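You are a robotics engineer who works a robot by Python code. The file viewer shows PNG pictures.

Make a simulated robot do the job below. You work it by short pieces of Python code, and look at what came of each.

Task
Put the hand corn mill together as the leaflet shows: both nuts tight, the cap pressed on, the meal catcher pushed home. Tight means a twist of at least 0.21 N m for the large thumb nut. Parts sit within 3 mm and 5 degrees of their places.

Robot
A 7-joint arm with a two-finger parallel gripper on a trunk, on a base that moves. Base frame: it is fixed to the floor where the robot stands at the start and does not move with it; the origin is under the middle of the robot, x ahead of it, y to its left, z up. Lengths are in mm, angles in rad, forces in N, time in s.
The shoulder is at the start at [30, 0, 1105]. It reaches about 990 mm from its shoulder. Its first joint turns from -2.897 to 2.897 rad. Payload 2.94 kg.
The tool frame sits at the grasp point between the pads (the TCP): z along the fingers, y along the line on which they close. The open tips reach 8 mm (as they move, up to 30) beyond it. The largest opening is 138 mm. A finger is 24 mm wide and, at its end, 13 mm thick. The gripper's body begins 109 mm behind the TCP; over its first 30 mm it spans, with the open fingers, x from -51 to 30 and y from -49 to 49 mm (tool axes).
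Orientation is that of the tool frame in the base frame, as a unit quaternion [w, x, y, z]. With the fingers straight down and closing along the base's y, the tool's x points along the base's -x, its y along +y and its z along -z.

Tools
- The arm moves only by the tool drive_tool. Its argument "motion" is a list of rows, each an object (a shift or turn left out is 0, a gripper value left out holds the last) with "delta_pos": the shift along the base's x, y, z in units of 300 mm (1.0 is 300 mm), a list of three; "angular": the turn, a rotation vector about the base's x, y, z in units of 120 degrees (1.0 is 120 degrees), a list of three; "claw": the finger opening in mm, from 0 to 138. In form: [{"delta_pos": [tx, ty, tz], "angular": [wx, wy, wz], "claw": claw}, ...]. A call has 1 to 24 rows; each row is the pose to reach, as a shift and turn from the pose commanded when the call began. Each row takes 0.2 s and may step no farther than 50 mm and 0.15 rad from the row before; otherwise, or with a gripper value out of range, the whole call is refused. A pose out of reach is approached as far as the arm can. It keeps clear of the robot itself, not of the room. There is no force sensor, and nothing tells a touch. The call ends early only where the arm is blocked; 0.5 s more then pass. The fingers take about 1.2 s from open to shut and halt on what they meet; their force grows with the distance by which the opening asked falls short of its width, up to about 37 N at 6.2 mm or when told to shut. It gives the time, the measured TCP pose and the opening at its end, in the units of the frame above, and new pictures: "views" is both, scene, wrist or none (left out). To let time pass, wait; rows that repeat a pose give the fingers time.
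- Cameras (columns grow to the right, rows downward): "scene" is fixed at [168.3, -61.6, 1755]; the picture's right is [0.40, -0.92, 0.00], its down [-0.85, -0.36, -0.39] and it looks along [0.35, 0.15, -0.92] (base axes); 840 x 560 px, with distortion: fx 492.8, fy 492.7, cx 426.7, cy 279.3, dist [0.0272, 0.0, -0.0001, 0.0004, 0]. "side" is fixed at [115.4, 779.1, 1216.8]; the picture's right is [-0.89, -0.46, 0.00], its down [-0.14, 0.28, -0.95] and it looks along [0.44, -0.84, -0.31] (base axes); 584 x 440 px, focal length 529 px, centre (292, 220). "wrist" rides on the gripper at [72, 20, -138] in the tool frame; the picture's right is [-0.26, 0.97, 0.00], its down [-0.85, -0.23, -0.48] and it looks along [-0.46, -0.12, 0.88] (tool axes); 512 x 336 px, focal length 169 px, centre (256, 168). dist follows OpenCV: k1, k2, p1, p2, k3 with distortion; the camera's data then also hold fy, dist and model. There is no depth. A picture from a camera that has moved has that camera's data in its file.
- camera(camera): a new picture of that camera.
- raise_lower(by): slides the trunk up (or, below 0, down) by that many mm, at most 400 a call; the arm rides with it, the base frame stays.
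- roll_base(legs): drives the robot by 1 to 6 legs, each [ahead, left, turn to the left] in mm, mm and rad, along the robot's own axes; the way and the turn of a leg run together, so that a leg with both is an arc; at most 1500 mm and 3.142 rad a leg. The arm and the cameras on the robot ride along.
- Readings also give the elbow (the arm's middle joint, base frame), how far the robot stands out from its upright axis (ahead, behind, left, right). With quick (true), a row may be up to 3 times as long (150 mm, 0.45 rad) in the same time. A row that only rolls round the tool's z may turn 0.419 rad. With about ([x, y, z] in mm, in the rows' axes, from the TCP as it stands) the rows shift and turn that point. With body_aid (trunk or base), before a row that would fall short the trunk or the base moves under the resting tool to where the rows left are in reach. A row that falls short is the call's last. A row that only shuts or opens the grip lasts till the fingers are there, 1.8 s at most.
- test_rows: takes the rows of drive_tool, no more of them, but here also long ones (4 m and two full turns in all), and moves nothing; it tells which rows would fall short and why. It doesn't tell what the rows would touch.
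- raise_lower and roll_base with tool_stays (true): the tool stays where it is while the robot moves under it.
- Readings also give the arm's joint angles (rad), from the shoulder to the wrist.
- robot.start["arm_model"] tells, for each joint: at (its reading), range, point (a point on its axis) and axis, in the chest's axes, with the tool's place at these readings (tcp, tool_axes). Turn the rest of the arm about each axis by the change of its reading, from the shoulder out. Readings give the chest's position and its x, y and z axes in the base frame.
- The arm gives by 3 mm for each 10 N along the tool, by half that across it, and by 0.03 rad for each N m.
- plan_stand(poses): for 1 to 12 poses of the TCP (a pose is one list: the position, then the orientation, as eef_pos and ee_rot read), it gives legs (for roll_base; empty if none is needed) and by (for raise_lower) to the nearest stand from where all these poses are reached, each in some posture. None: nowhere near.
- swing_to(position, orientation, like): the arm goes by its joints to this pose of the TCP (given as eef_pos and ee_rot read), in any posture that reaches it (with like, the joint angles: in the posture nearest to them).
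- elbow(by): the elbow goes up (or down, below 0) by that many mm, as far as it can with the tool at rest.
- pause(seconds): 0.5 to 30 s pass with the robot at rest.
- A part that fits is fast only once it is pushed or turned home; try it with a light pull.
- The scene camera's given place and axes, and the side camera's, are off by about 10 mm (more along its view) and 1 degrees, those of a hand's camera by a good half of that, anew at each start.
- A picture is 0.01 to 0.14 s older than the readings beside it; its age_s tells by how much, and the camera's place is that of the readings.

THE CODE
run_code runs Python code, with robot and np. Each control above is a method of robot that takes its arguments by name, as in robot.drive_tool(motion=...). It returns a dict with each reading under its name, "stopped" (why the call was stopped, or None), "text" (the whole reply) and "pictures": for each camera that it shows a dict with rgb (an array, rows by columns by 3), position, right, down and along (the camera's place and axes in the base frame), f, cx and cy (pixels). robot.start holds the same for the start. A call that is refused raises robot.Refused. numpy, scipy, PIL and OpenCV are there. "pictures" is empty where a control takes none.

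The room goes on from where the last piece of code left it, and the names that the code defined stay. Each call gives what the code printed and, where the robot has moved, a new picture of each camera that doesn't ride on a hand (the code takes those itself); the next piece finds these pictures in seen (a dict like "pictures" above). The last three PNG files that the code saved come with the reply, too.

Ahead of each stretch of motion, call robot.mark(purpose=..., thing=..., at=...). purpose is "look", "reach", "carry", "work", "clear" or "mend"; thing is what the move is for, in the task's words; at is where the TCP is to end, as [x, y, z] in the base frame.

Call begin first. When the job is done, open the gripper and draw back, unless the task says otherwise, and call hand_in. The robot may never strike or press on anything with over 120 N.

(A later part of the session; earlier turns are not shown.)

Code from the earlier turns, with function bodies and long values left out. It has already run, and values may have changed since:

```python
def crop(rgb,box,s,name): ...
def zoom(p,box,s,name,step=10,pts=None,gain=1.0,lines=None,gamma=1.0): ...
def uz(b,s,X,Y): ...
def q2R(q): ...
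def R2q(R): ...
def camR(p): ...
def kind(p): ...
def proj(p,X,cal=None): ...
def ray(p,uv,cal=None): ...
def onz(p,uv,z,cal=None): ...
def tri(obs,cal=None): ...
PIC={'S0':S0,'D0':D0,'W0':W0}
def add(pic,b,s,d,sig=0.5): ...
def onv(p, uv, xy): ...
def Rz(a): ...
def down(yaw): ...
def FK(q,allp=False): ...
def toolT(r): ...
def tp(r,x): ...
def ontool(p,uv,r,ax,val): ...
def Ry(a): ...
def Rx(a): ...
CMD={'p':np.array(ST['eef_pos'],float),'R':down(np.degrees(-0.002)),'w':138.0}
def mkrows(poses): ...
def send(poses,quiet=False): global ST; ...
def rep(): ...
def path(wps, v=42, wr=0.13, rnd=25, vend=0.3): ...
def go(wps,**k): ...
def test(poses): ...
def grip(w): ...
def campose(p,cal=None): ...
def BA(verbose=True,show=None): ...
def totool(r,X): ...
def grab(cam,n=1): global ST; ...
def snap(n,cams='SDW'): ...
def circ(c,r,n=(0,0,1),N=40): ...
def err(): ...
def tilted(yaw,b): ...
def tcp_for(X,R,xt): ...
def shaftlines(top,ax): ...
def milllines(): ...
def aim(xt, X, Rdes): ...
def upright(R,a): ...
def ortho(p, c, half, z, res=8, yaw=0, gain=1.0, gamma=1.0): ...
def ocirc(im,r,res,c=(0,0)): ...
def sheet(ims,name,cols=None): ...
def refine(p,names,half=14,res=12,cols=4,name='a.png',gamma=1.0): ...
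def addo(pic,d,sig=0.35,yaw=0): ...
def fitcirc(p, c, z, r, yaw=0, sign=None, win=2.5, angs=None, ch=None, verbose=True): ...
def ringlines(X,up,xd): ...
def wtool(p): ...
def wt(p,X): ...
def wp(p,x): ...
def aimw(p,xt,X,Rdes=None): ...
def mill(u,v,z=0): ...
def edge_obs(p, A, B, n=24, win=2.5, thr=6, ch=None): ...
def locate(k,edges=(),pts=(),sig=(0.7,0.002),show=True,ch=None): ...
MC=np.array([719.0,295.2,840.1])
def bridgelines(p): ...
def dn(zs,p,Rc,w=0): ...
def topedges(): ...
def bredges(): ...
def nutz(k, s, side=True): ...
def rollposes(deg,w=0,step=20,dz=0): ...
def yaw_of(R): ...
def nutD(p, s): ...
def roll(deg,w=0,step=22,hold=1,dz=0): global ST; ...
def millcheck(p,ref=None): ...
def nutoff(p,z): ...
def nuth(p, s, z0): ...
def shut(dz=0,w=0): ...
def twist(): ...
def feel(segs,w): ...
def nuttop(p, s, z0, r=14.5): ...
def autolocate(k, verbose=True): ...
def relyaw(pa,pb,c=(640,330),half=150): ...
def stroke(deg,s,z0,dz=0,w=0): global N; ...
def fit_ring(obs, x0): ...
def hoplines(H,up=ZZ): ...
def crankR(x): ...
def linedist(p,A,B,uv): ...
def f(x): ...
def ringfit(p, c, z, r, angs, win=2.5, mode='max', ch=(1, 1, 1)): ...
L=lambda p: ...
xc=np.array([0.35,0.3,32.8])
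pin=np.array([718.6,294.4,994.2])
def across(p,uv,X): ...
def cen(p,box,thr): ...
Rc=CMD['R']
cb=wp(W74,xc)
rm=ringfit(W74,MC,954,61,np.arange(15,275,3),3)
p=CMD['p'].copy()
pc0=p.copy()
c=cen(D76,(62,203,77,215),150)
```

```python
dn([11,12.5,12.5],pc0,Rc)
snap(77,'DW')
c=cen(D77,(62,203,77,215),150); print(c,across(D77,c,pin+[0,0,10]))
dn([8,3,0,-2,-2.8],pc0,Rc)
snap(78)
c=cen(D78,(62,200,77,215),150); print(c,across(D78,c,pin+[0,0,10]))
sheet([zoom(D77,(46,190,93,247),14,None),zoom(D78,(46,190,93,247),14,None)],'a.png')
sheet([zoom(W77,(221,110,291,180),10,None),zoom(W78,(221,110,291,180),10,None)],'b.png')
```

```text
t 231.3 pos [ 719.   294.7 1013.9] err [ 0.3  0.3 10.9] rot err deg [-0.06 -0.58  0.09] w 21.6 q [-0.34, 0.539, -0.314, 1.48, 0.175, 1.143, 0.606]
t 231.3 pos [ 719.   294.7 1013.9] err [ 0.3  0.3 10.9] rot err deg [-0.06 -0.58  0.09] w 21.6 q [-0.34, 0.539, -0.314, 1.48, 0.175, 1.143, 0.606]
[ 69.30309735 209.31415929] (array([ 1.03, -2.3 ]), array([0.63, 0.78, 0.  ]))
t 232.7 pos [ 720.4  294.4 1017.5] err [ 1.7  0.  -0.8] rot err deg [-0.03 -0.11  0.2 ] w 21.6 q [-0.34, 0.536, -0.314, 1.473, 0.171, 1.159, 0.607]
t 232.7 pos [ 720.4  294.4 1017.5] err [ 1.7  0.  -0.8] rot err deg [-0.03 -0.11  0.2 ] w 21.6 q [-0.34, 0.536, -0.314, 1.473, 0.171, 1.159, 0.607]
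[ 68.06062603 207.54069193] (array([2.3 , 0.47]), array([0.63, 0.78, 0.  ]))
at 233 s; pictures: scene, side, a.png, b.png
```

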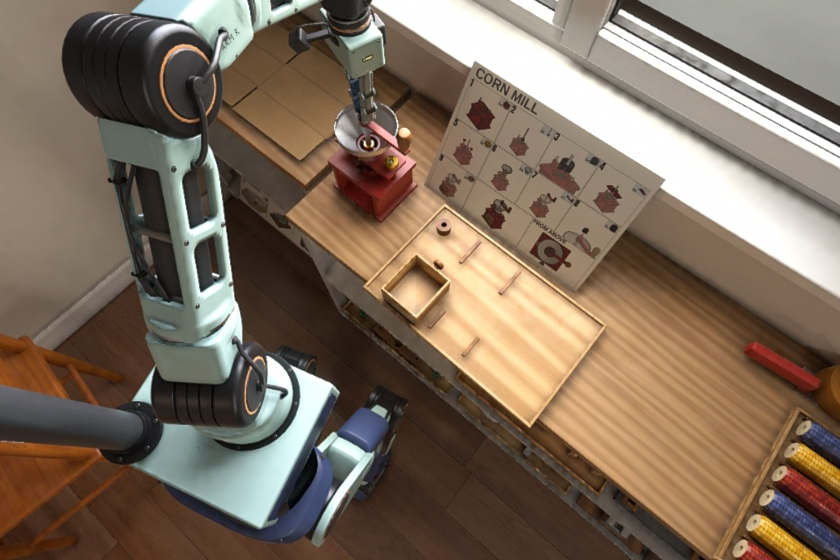

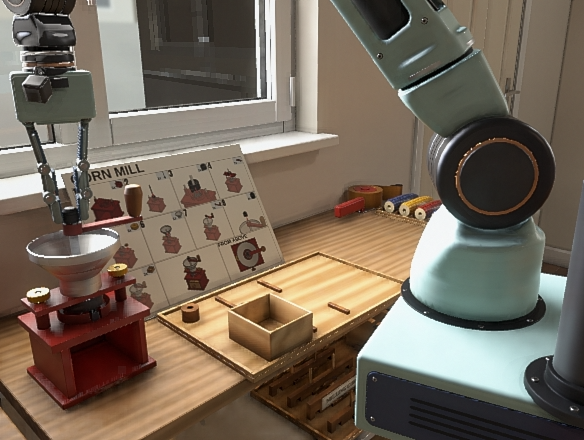

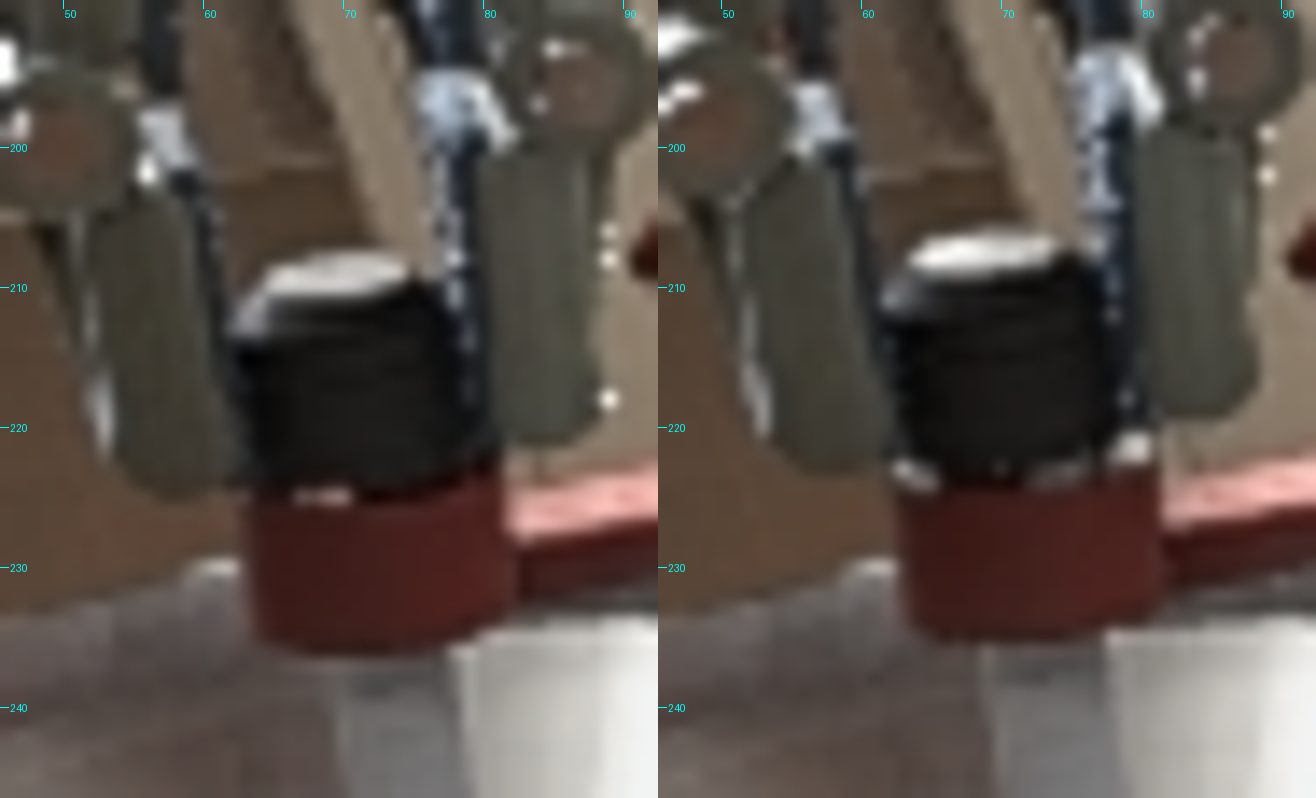

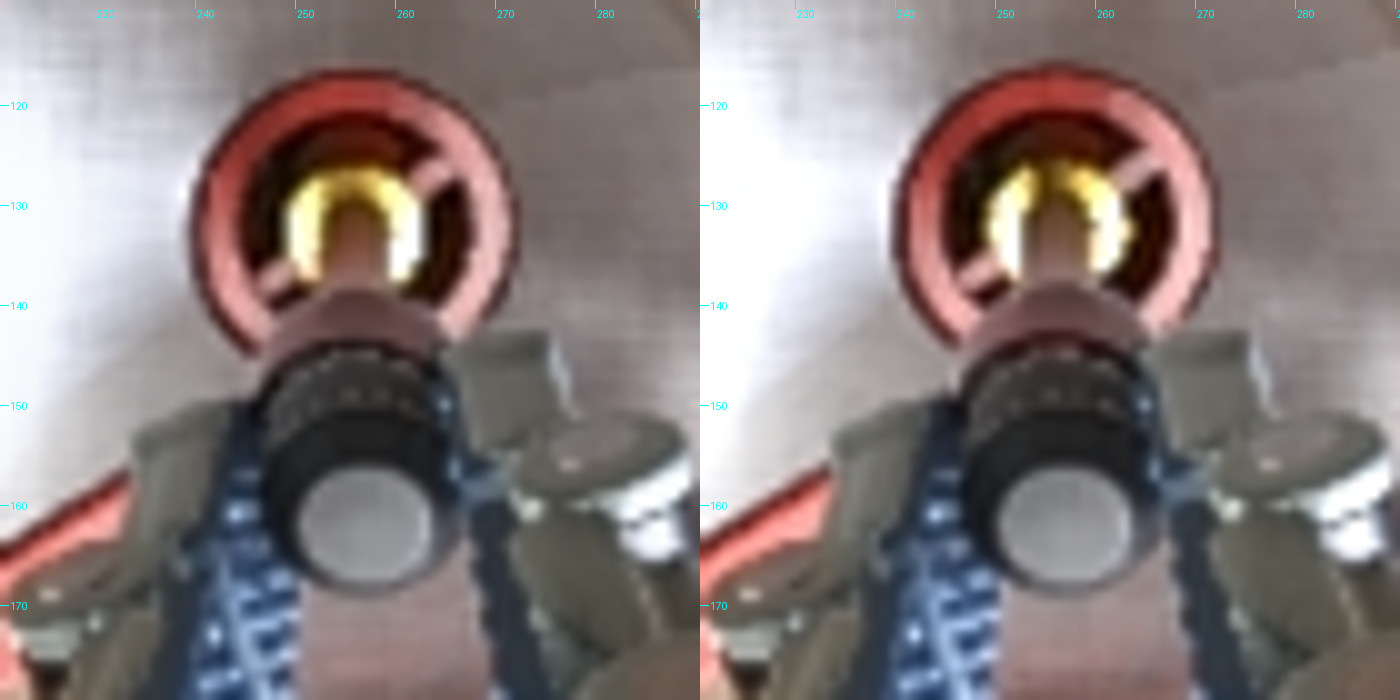

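```python
def edgey(p,xs,y0,y1,ch,sign):
    im=p['rgb'].astype(np.float32)@np.array(ch,np.float32); out=[]
    for x in xs:
        v=im[y0:y1,x]; lo,hi=v[:2].mean(),v[-2:].mean(); f=(v-lo)/(hi-lo); out.append(y0-0.5+(1-f).sum())
    return np.mean(out).round(2)
for k in (70,72,73,74,75,76,77,78):
    p=PIC['D%d'%k]
    print(k,'hub bottom',edgey(p,range(66,77),232,240,(1,1,1),1),'knob top',edgey(p,range(128,139),181,187,(1,1,1),1), 'arm top', edgey(p,range(92,102),217,225,(1,-0.2,-0.2),1))
sheet([zoom(PIC['D%d'%k],(55,200,90,245),12,None) for k in (72,75,76,77,78)],'a.png',cols=5)
sheet([zoom(PIC['D%d'%k],(115,178,150,228),12,None) for k in (72,75,76,77,78)],'b.png',cols=5)
sheet([zoom(PIC['W%d'%k],(240,125,272,170),13,None) for k in (74,75,76,77,78)],'c.png',cols=5)
```

```text
70 hub bottom 236.04 knob top 184.77 arm top 221.86
72 hub bottom 236.03 knob top 184.85 arm top 221.94
73 hub bottom 236.05 knob top 184.84 arm top 221.92
74 hub bottom 236.16 knob top 184.84 arm top 221.94
75 hub bottom 236.29 knob top 184.81 arm top 221.94
76 hub bottom 236.35 knob top 184.66 arm top 221.95
77 hub bottom 236.39 knob top 184.7 arm top 222.01
78 hub bottom 235.88 knob top 184.03 arm top 220.98
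at 233 s; pictures: none, as the robot has not moved
```

View a.png

```text
The path a.png is not an absolute path, it should start with `/`. Maybe you meant /a.png?
```

```python
import os; print(os.getcwd())
sheet([zoom(PIC['D%d'%k],(55,200,90,245),11,None) for k in (72,75,76,77,78)],'a2.png',cols=5)
sheet([zoom(PIC['D%d'%k],(115,178,150,228),11,None) for k in (72,75,76,77,78)],'b2.png',cols=5)
sheet([zoom(PIC['W%d'%k],(240,125,272,170),12,None) for k in (74,75,76,77,78)],'c2.png',cols=5)
```

```text
/workdir/runs/start0
at 233 s; pictures: a2.png, b2.png, c2.png
```

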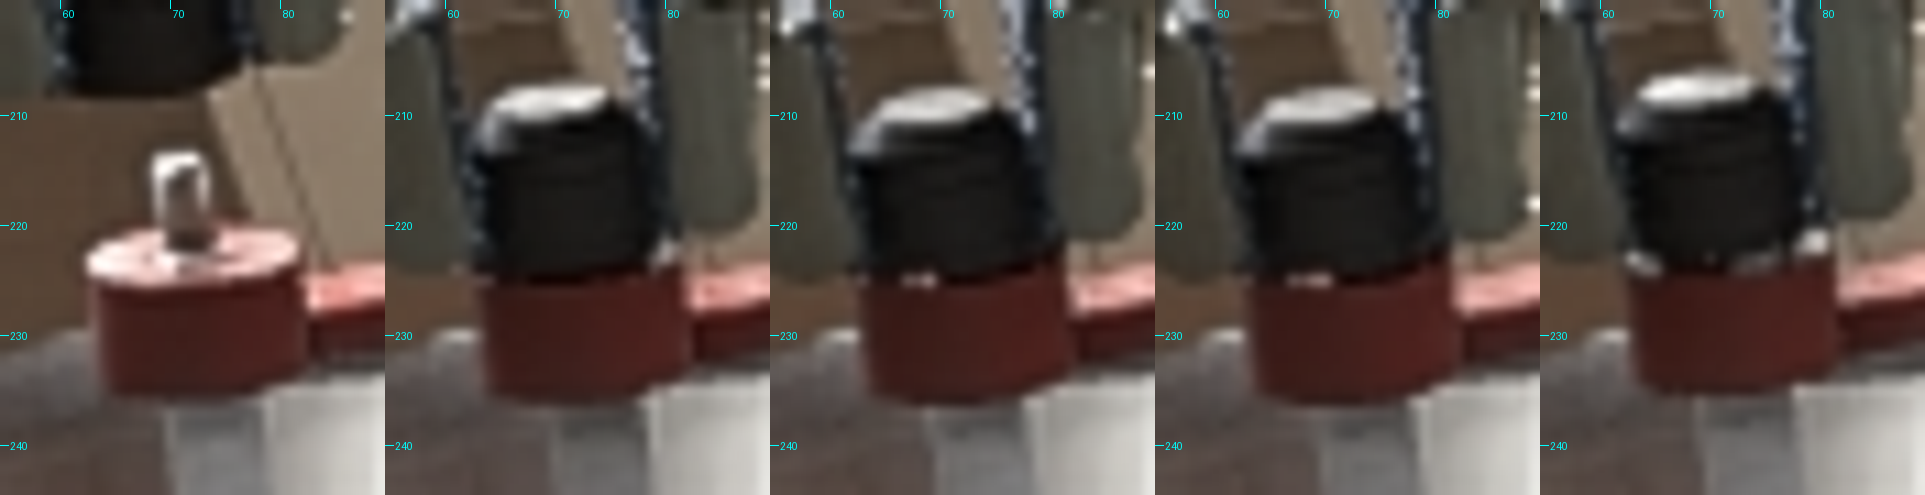

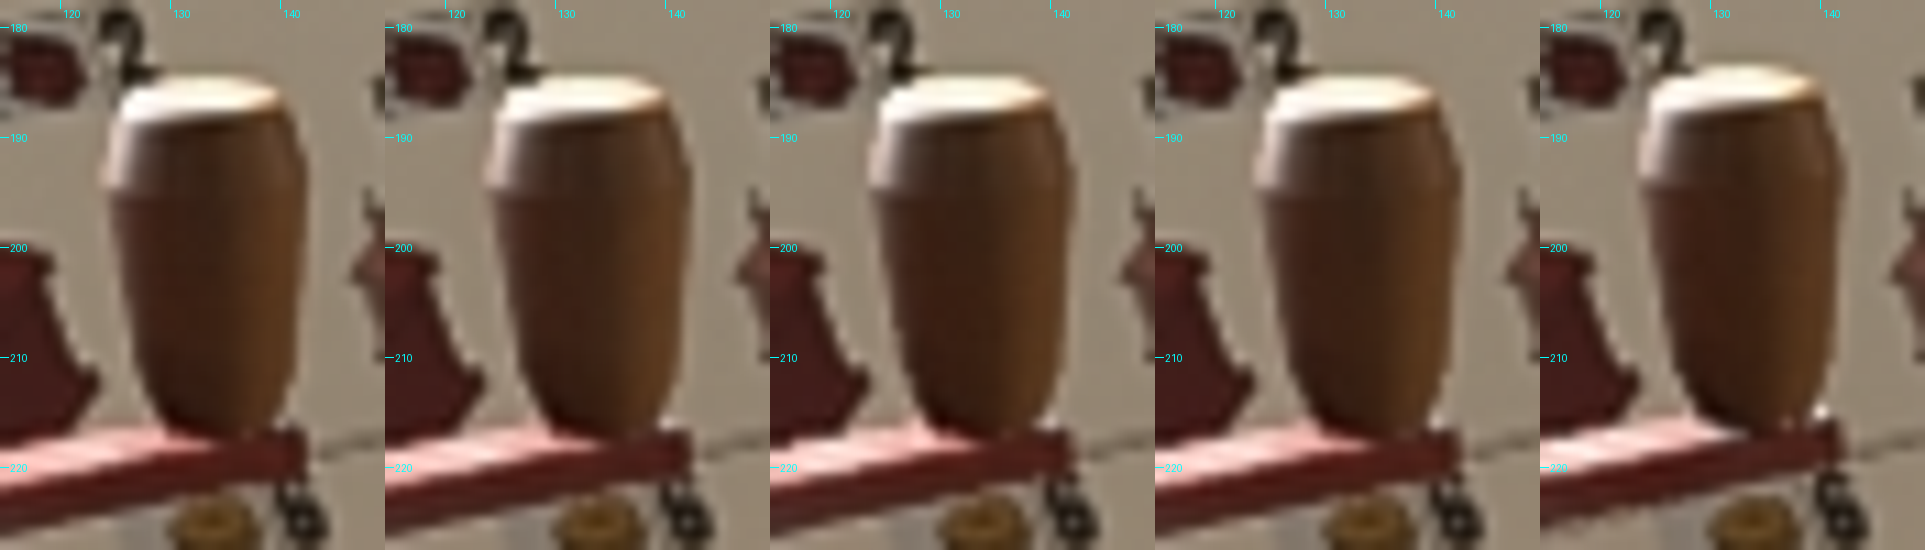

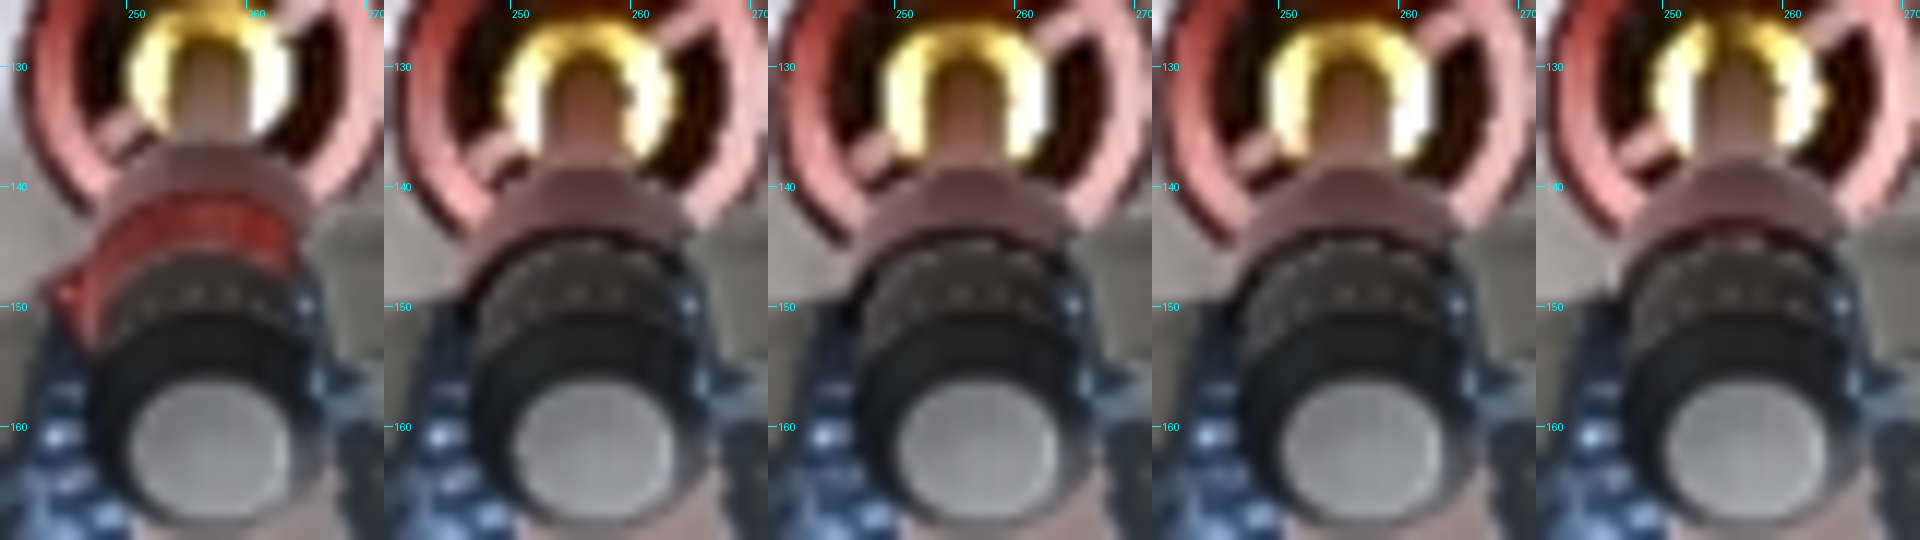

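```python
pc1=pc0+[-0.8,-0.4,0]
dn([-4,-5.3],pc1,Rc)
snap(79)
for k in (77,78,79):
    p=PIC['D%d'%k]; c=cen(p,(61,200,77,213),150)
    print(k,'cap',c.round(2),across(p,c,pin+[0,0,10])[0],'hub bottom',edgey(p,range(66,77),231,240,(1,1,1),1),'knob top',edgey(p,range(128,139),180,187,(1,1,1),1), 'arm top', edgey(p,range(92,102),216,225,(1,-0.2,-0.2),1))
sheet([zoom(PIC['D%d'%k],(55,200,90,245),14,None) for k in (77,78,79)],'a.png',cols=3)
sheet([zoom(PIC['W%d'%k],(240,125,272,170),14,None) for k in (77,78,79)],'b.png',cols=3)
```

```text
t 233.5 pos [ 719.1  293.4 1018.4] err [ 1.2 -0.6 -2.4] rot err deg [-0.07 -0.22  0.2 ] w 21.6 q [-0.342, 0.531, -0.316, 1.48, 0.171, 1.155, 0.609]
t 233.5 pos [ 719.1  293.4 1018.4] err [ 1.2 -0.6 -2.4] rot err deg [-0.07 -0.22  0.2 ] w 21.6 q [-0.342, 0.531, -0.316, 1.48, 0.171, 1.155, 0.609]
77 cap [ 69.3  209.31] [ 1.03 -2.3 ] hub bottom 236.37 knob top 184.67 arm top 221.87
78 cap [ 68.06 207.54] [2.3  0.47] hub bottom 235.81 knob top 184.04 arm top 220.87
79 cap [ 69.38 206.96] [0.5 1.1] hub bottom 235.56 knob top 183.57 arm top 220.02
at 233 s; pictures: scene, side, a.png, b.png
```

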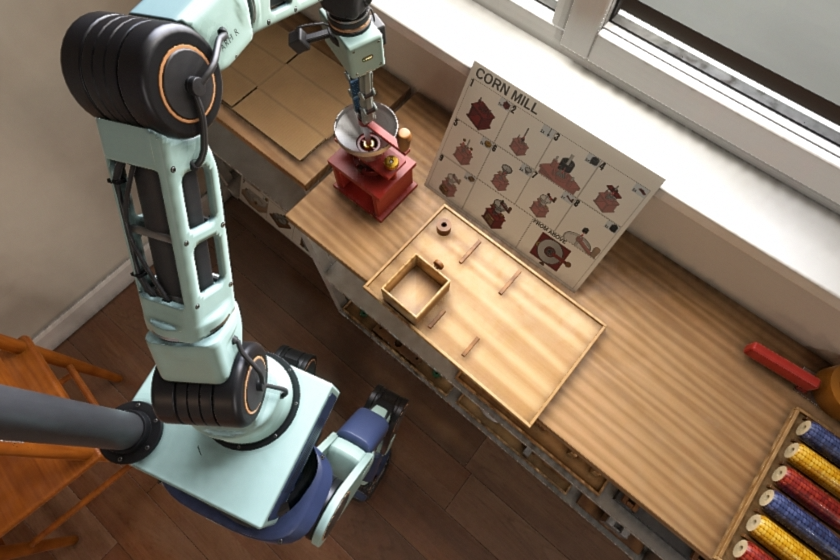

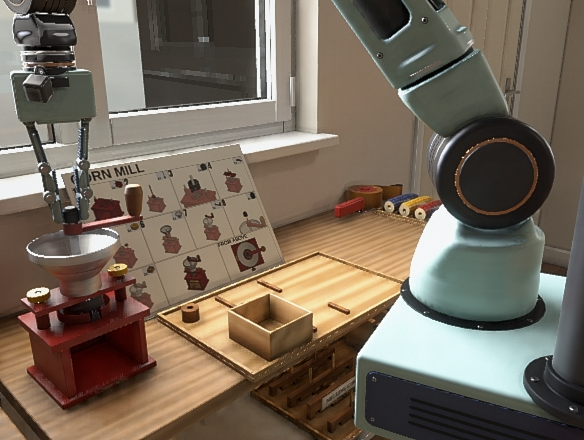

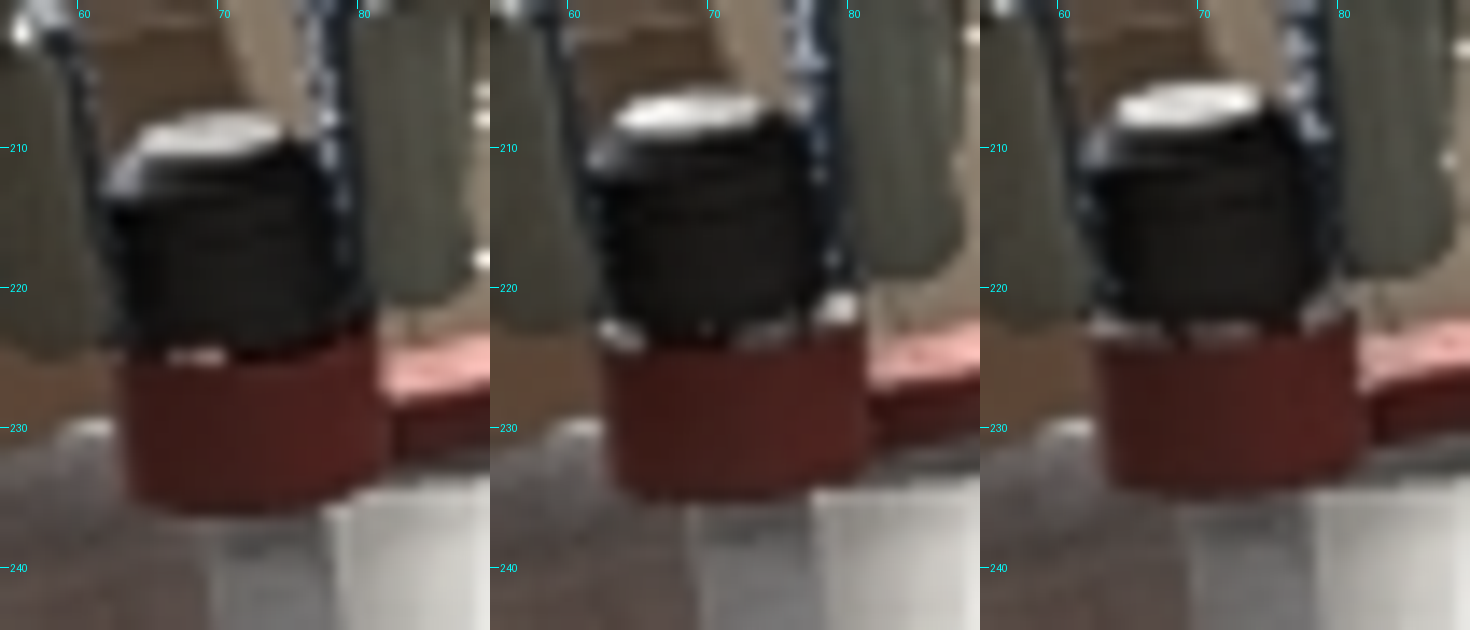

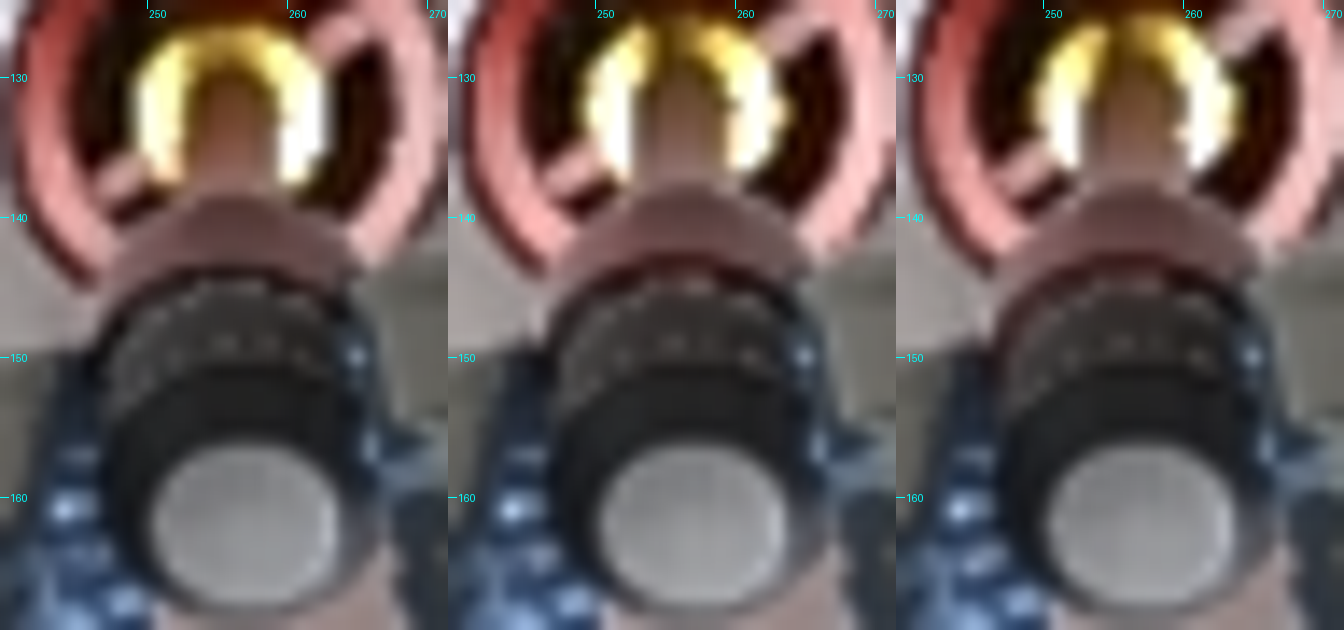

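```python
dn([-2,2,6,9,11,11],pc1,Rc)
snap(80,'D')
dn([6,2],pc1,Rc)
robot.mark(purpose="clear",thing="cap",at=(pc1+[0,0,45]).round(1).tolist())
grip(40)
snap(81)
for k in (77,80,81):
    p=PIC['D%d'%k]; c=cen(p,(62,205,77,213),150)
    print(k,'cap',c.round(2),across(p,c,pin+[0,0,10])[0],'hub bottom',edgey(p,range(66,77),231,240,(1,1,1),1),'knob top',edgey(p,range(128,139),180,187,(1,1,1),1), 'arm top', edgey(p,range(100,108),214,224,(1,-0.2,-0.2),1))
sheet([zoom(PIC['D%d'%k],(55,200,90,245),14,None) for k in (77,80,81)],'a.png',cols=3)
```

```text
t 234.7 pos [ 719.1  293.7 1015.9] err [ 1.2 -0.3 11.4] rot err deg [ 0.19 -0.54 -0.02] w 21.6 q [-0.337, 0.536, -0.312, 1.482, 0.175, 1.145, 0.604]
t 234.7 pos [ 719.1  293.7 1015.9] err [ 1.2 -0.3 11.4] rot err deg [ 0.19 -0.54 -0.02] w 21.6 q [-0.337, 0.536, -0.312, 1.482, 0.175, 1.145, 0.604]
t 235.6 pos [ 719.3  293.7 1016. ] err [ 1.4 -0.3  2.5] rot err deg [ 0.01 -0.36  0.2 ] w 21.6 q [-0.337, 0.532, -0.312, 1.484, 0.173, 1.147, 0.604]
t 236.2 pos [ 719.5  293.6 1015.4] err [ 1.6 -0.4  1.9] rot err deg [-0.18  0.18  0.09] w 40.4 q [-0.339, 0.539, -0.312, 1.475, 0.171, 1.155, 0.607]
t 236.2 pos [ 719.5  293.6 1015.4] err [ 1.6 -0.4  1.9] rot err deg [-0.18  0.18  0.09] w 40.4 q [-0.339, 0.539, -0.312, 1.475, 0.171, 1.155, 0.607]
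77 cap [ 69.3  209.31] [ 1.03 -2.3 ] hub bottom 236.37 knob top 184.67 arm top 220.46
80 cap [ 69.45 208.42] [ 0.67 -1.03] hub bottom 236.25 knob top 184.8 arm top 220.63
81 cap [ 68.03 208.83] [ 2.58 -1.39] hub bottom 236.13 knob top 184.82 arm top 220.59
at 236 s; pictures: scene, side, a.png
```

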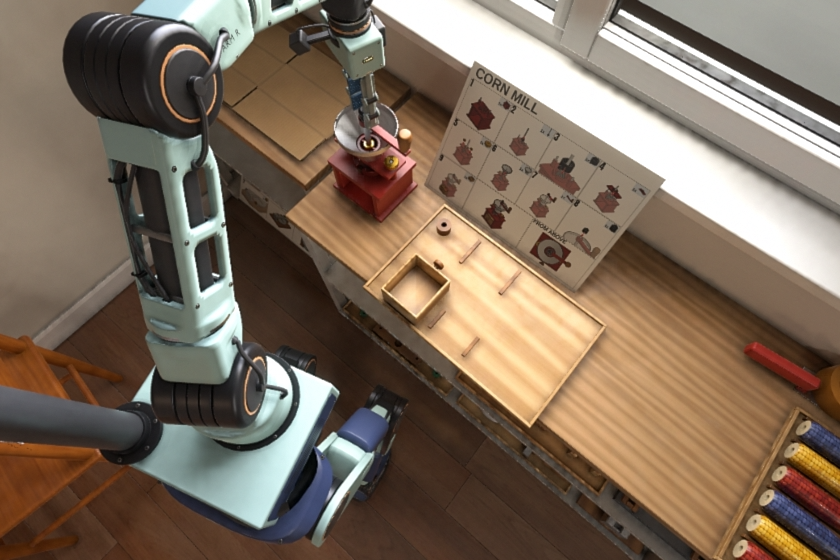

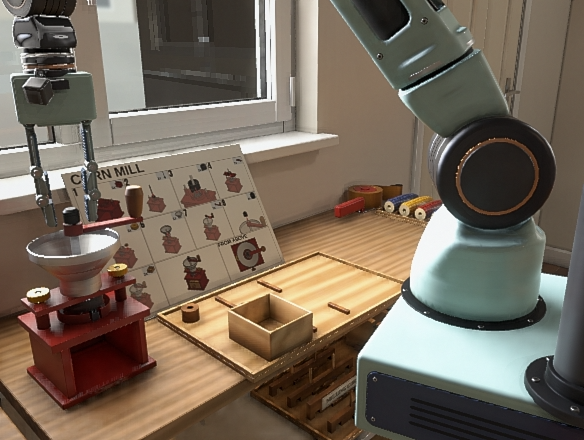

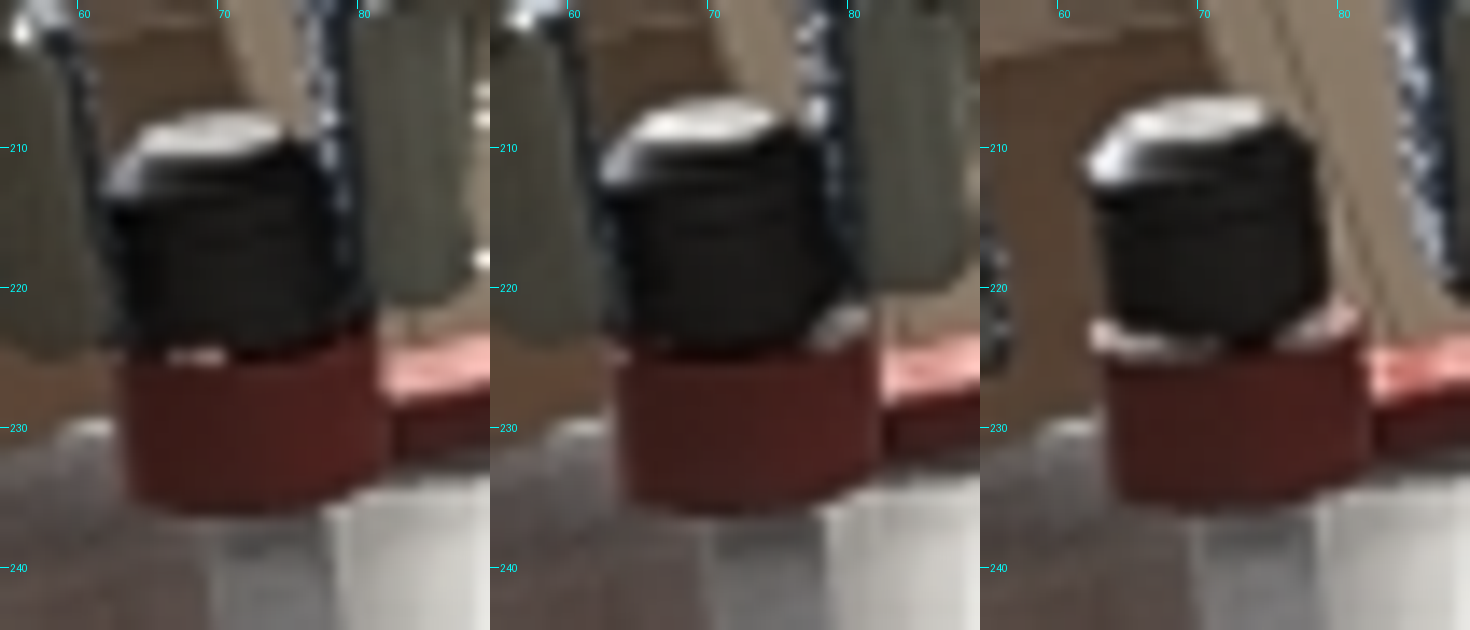

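```python
robot.mark(purpose="work",thing="cap, pressed home with the fingertips",at=[717.9,294.2,1030.0])
q=np.array([717.7,294.4,0])
send([(q+[0,0,1022],Rc,40),(q+[0,0,1034],Rc,36),(q+[0,0,1039],Rc,24),(q+[0,0,1039],Rc,0),(q+[0,0,1035],Rc,0),(q+[0,0,1031],Rc,0)])
snap(82)
sheet([zoom(D82,(50,185,95,245),13,None),zoom(W82,(231,125,281,185),13,None)],'a.png')
```

```text
t 238.2 pos [ 718.5  293.5 1032.3] err [ 0.8 -0.9  1.3] rot err deg [-0.18  0.18  0.09] w 0.1 q [-0.34, 0.524, -0.314, 1.45, 0.164, 1.197, 0.614]
t 238.2 pos [ 718.5  293.5 1032.3] err [ 0.8 -0.9  1.3] rot err deg [-0.18  0.18  0.09] w 0.1 q [-0.34, 0.524, -0.314, 1.45, 0.164, 1.197, 0.614]
at 238 s; pictures: scene, side, a.png
```

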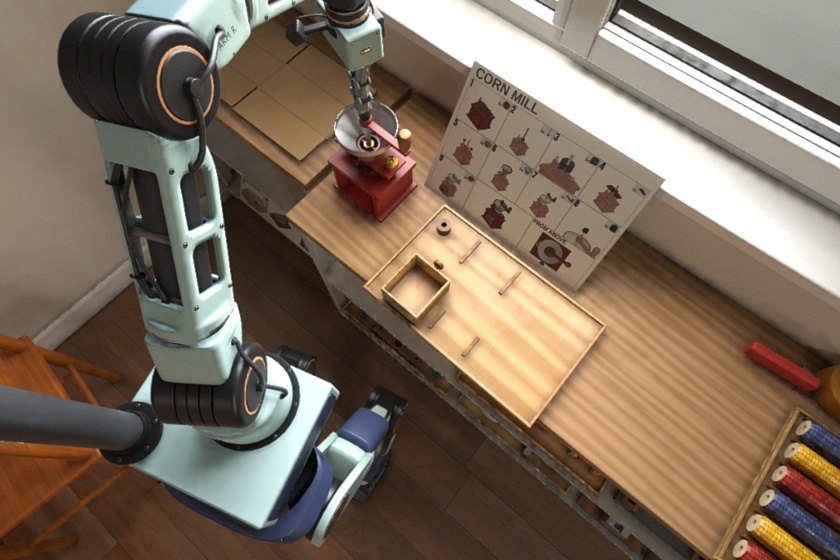

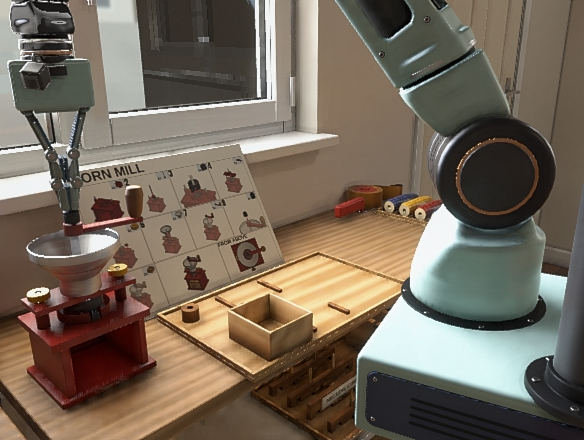

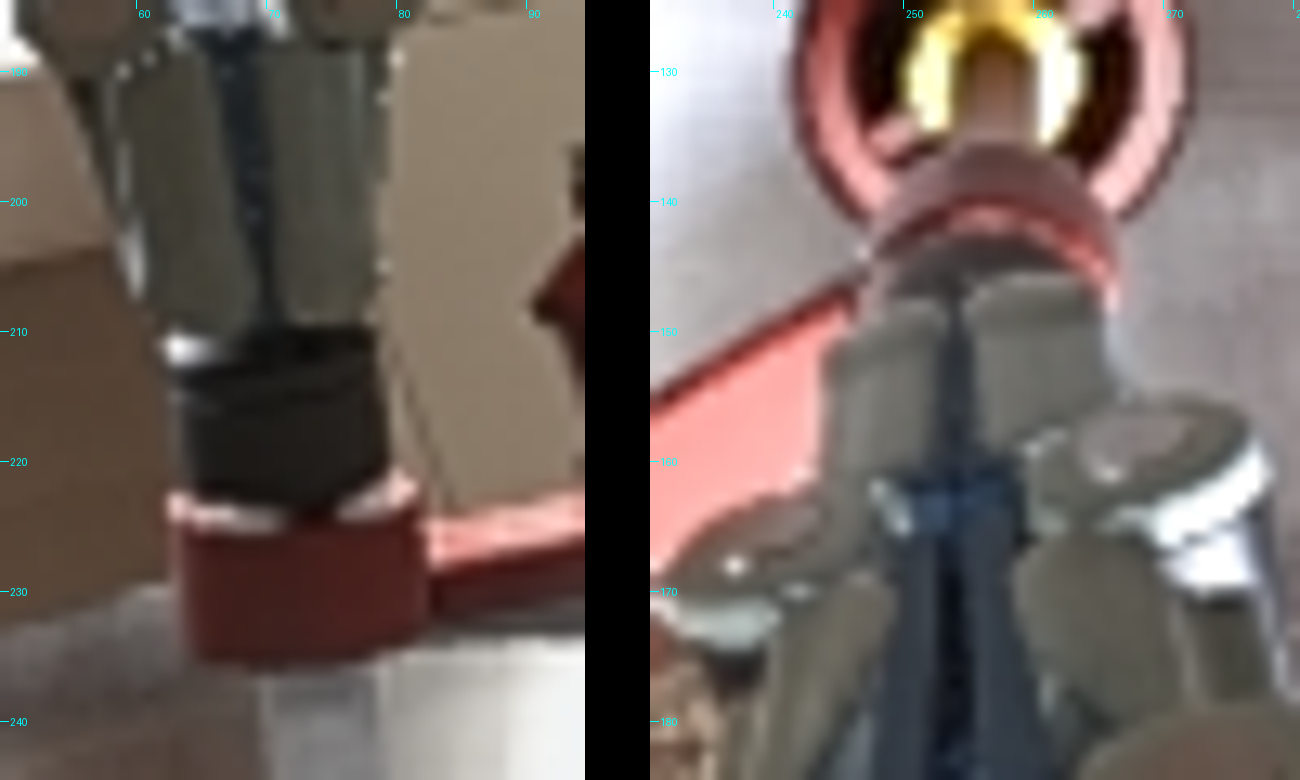

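```python
dn([1,5,9,12,15,17,17],q+[0,0,1030],Rc)
snap(83,'DW')
sheet([zoom(D82,(50,195,95,245),14,None),zoom(D83,(50,195,95,245),14,None)],'a.png')
for k in (81,82,83):
    p=PIC['D%d'%k]
    print(k,'hub bottom',edgey(p,range(66,77),231,240,(1,1,1),1),'knob top',edgey(p,range(128,139),180,187,(1,1,1),1))
print(millcheck(D83))
```

```text
t 239.7 pos [ 718.7  295.  1030.8] err [ 1.   0.6 17.8] rot err deg [ 0.16 -0.65  0.2 ] w 0.1 q [-0.339, 0.524, -0.312, 1.456, 0.168, 1.176, 0.611]
t 239.7 pos [ 718.7  295.  1030.8] err [ 1.   0.6 17.8] rot err deg [ 0.16 -0.65  0.2 ] w 0.1 q [-0.339, 0.524, -0.312, 1.456, 0.168, 1.176, 0.611]
81 hub bottom 236.13 knob top 184.82
82 hub bottom 236.08 knob top 184.79
83 hub bottom 236.07 knob top 184.74
[[0.03999999910593033, -0.07999999821186066], [0.009999999776482582, 0.029999999329447746]]
at 240 s; pictures: scene, side, a.png
```

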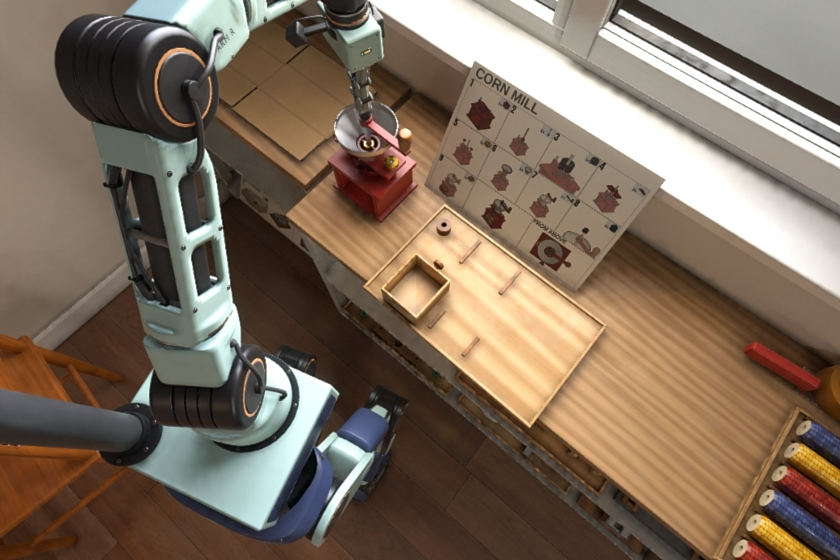

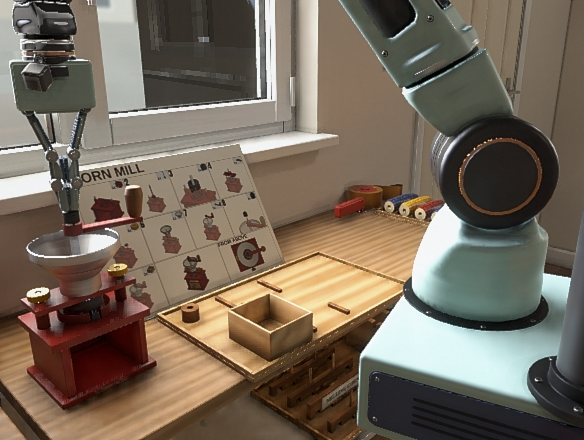

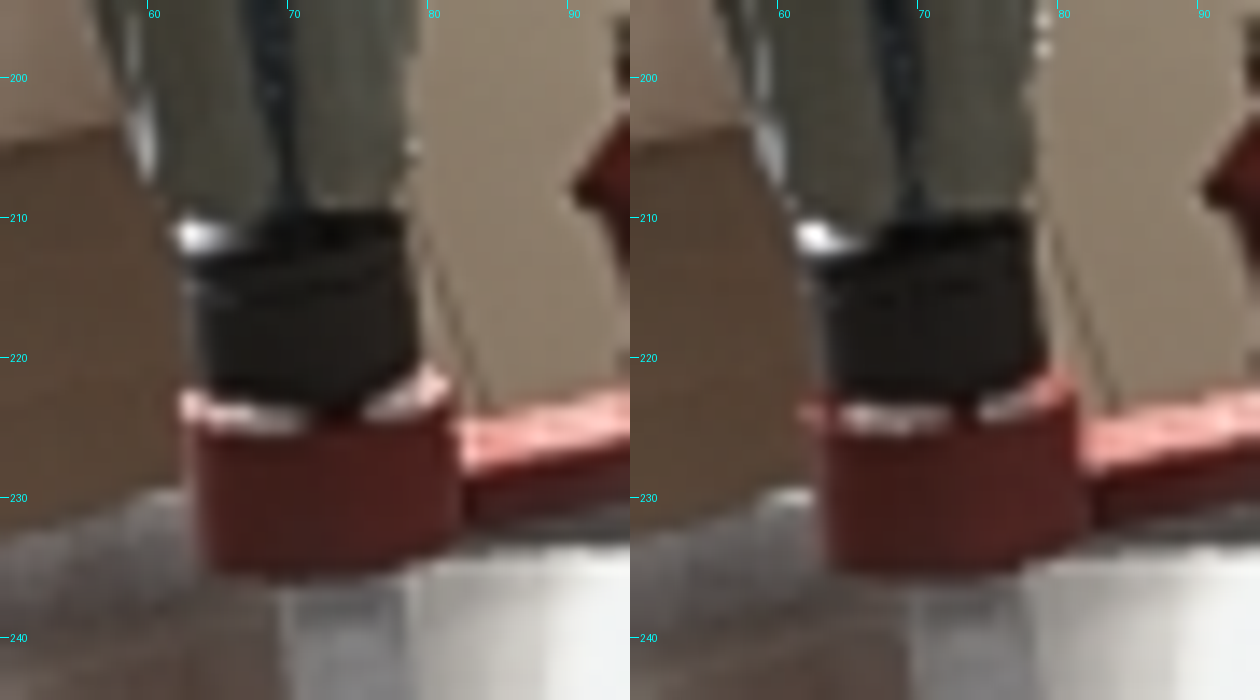

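```python
zoom(D72,(15,290,165,415),9,'a.png',gain=1.6,gamma=0.8)
zoom(S72,(325,150,420,228),13,'b.png',gain=1.5,gamma=0.8)
sheet([zoom(S72,(378,248,458,328),9,None),zoom(W60,(62,60,172,160),7.2,None)],'c.png')
print(robot.start['arm_model'])
```

```text
{'at': [0.32952, -0.12566, -0.45745, 2.04884, -0.05934, 1.2062, -0.76253], 'range': [[-2.86234, 2.86234], [-1.46608, 2.05949], [-2.56563, 2.56563], [0.03491, 2.56563], [-2.86234, 2.86234], [-2.00713, 2.00713], [-3.00197, 3.00197]], 'point': [[30.0, 0.0, -140.0], [30.0, 0.0, 0.0], [17.2, 4.4, 107.1], [11.2, -9.5, 361.0], [94.3, -91.7, 353.0], [255.1, -245.3, 268.1], [255.1, -245.3, 198.1]], 'axis': [[0.0, 0.0, -1.0], [0.3236, 0.9462, 0.0], [-0.1186, 0.0406, 0.9921], [0.7049, 0.7072, 0.0554], [0.6755, -0.6454, -0.3566], [0.6908, 0.7231, 0.0], [0.0, 0.0, -1.0]], 'slides': [False, False, False, False, False, False, False], 'tcp': [255.1, -245.3, -3.9], 'tool_axes': [[-1.0, 0.0, 0.0], [0.0, 1.0, 0.0], [0.0, 0.0, -1.0]]}
at 240 s; pictures: a.png, b.png, c.png
```

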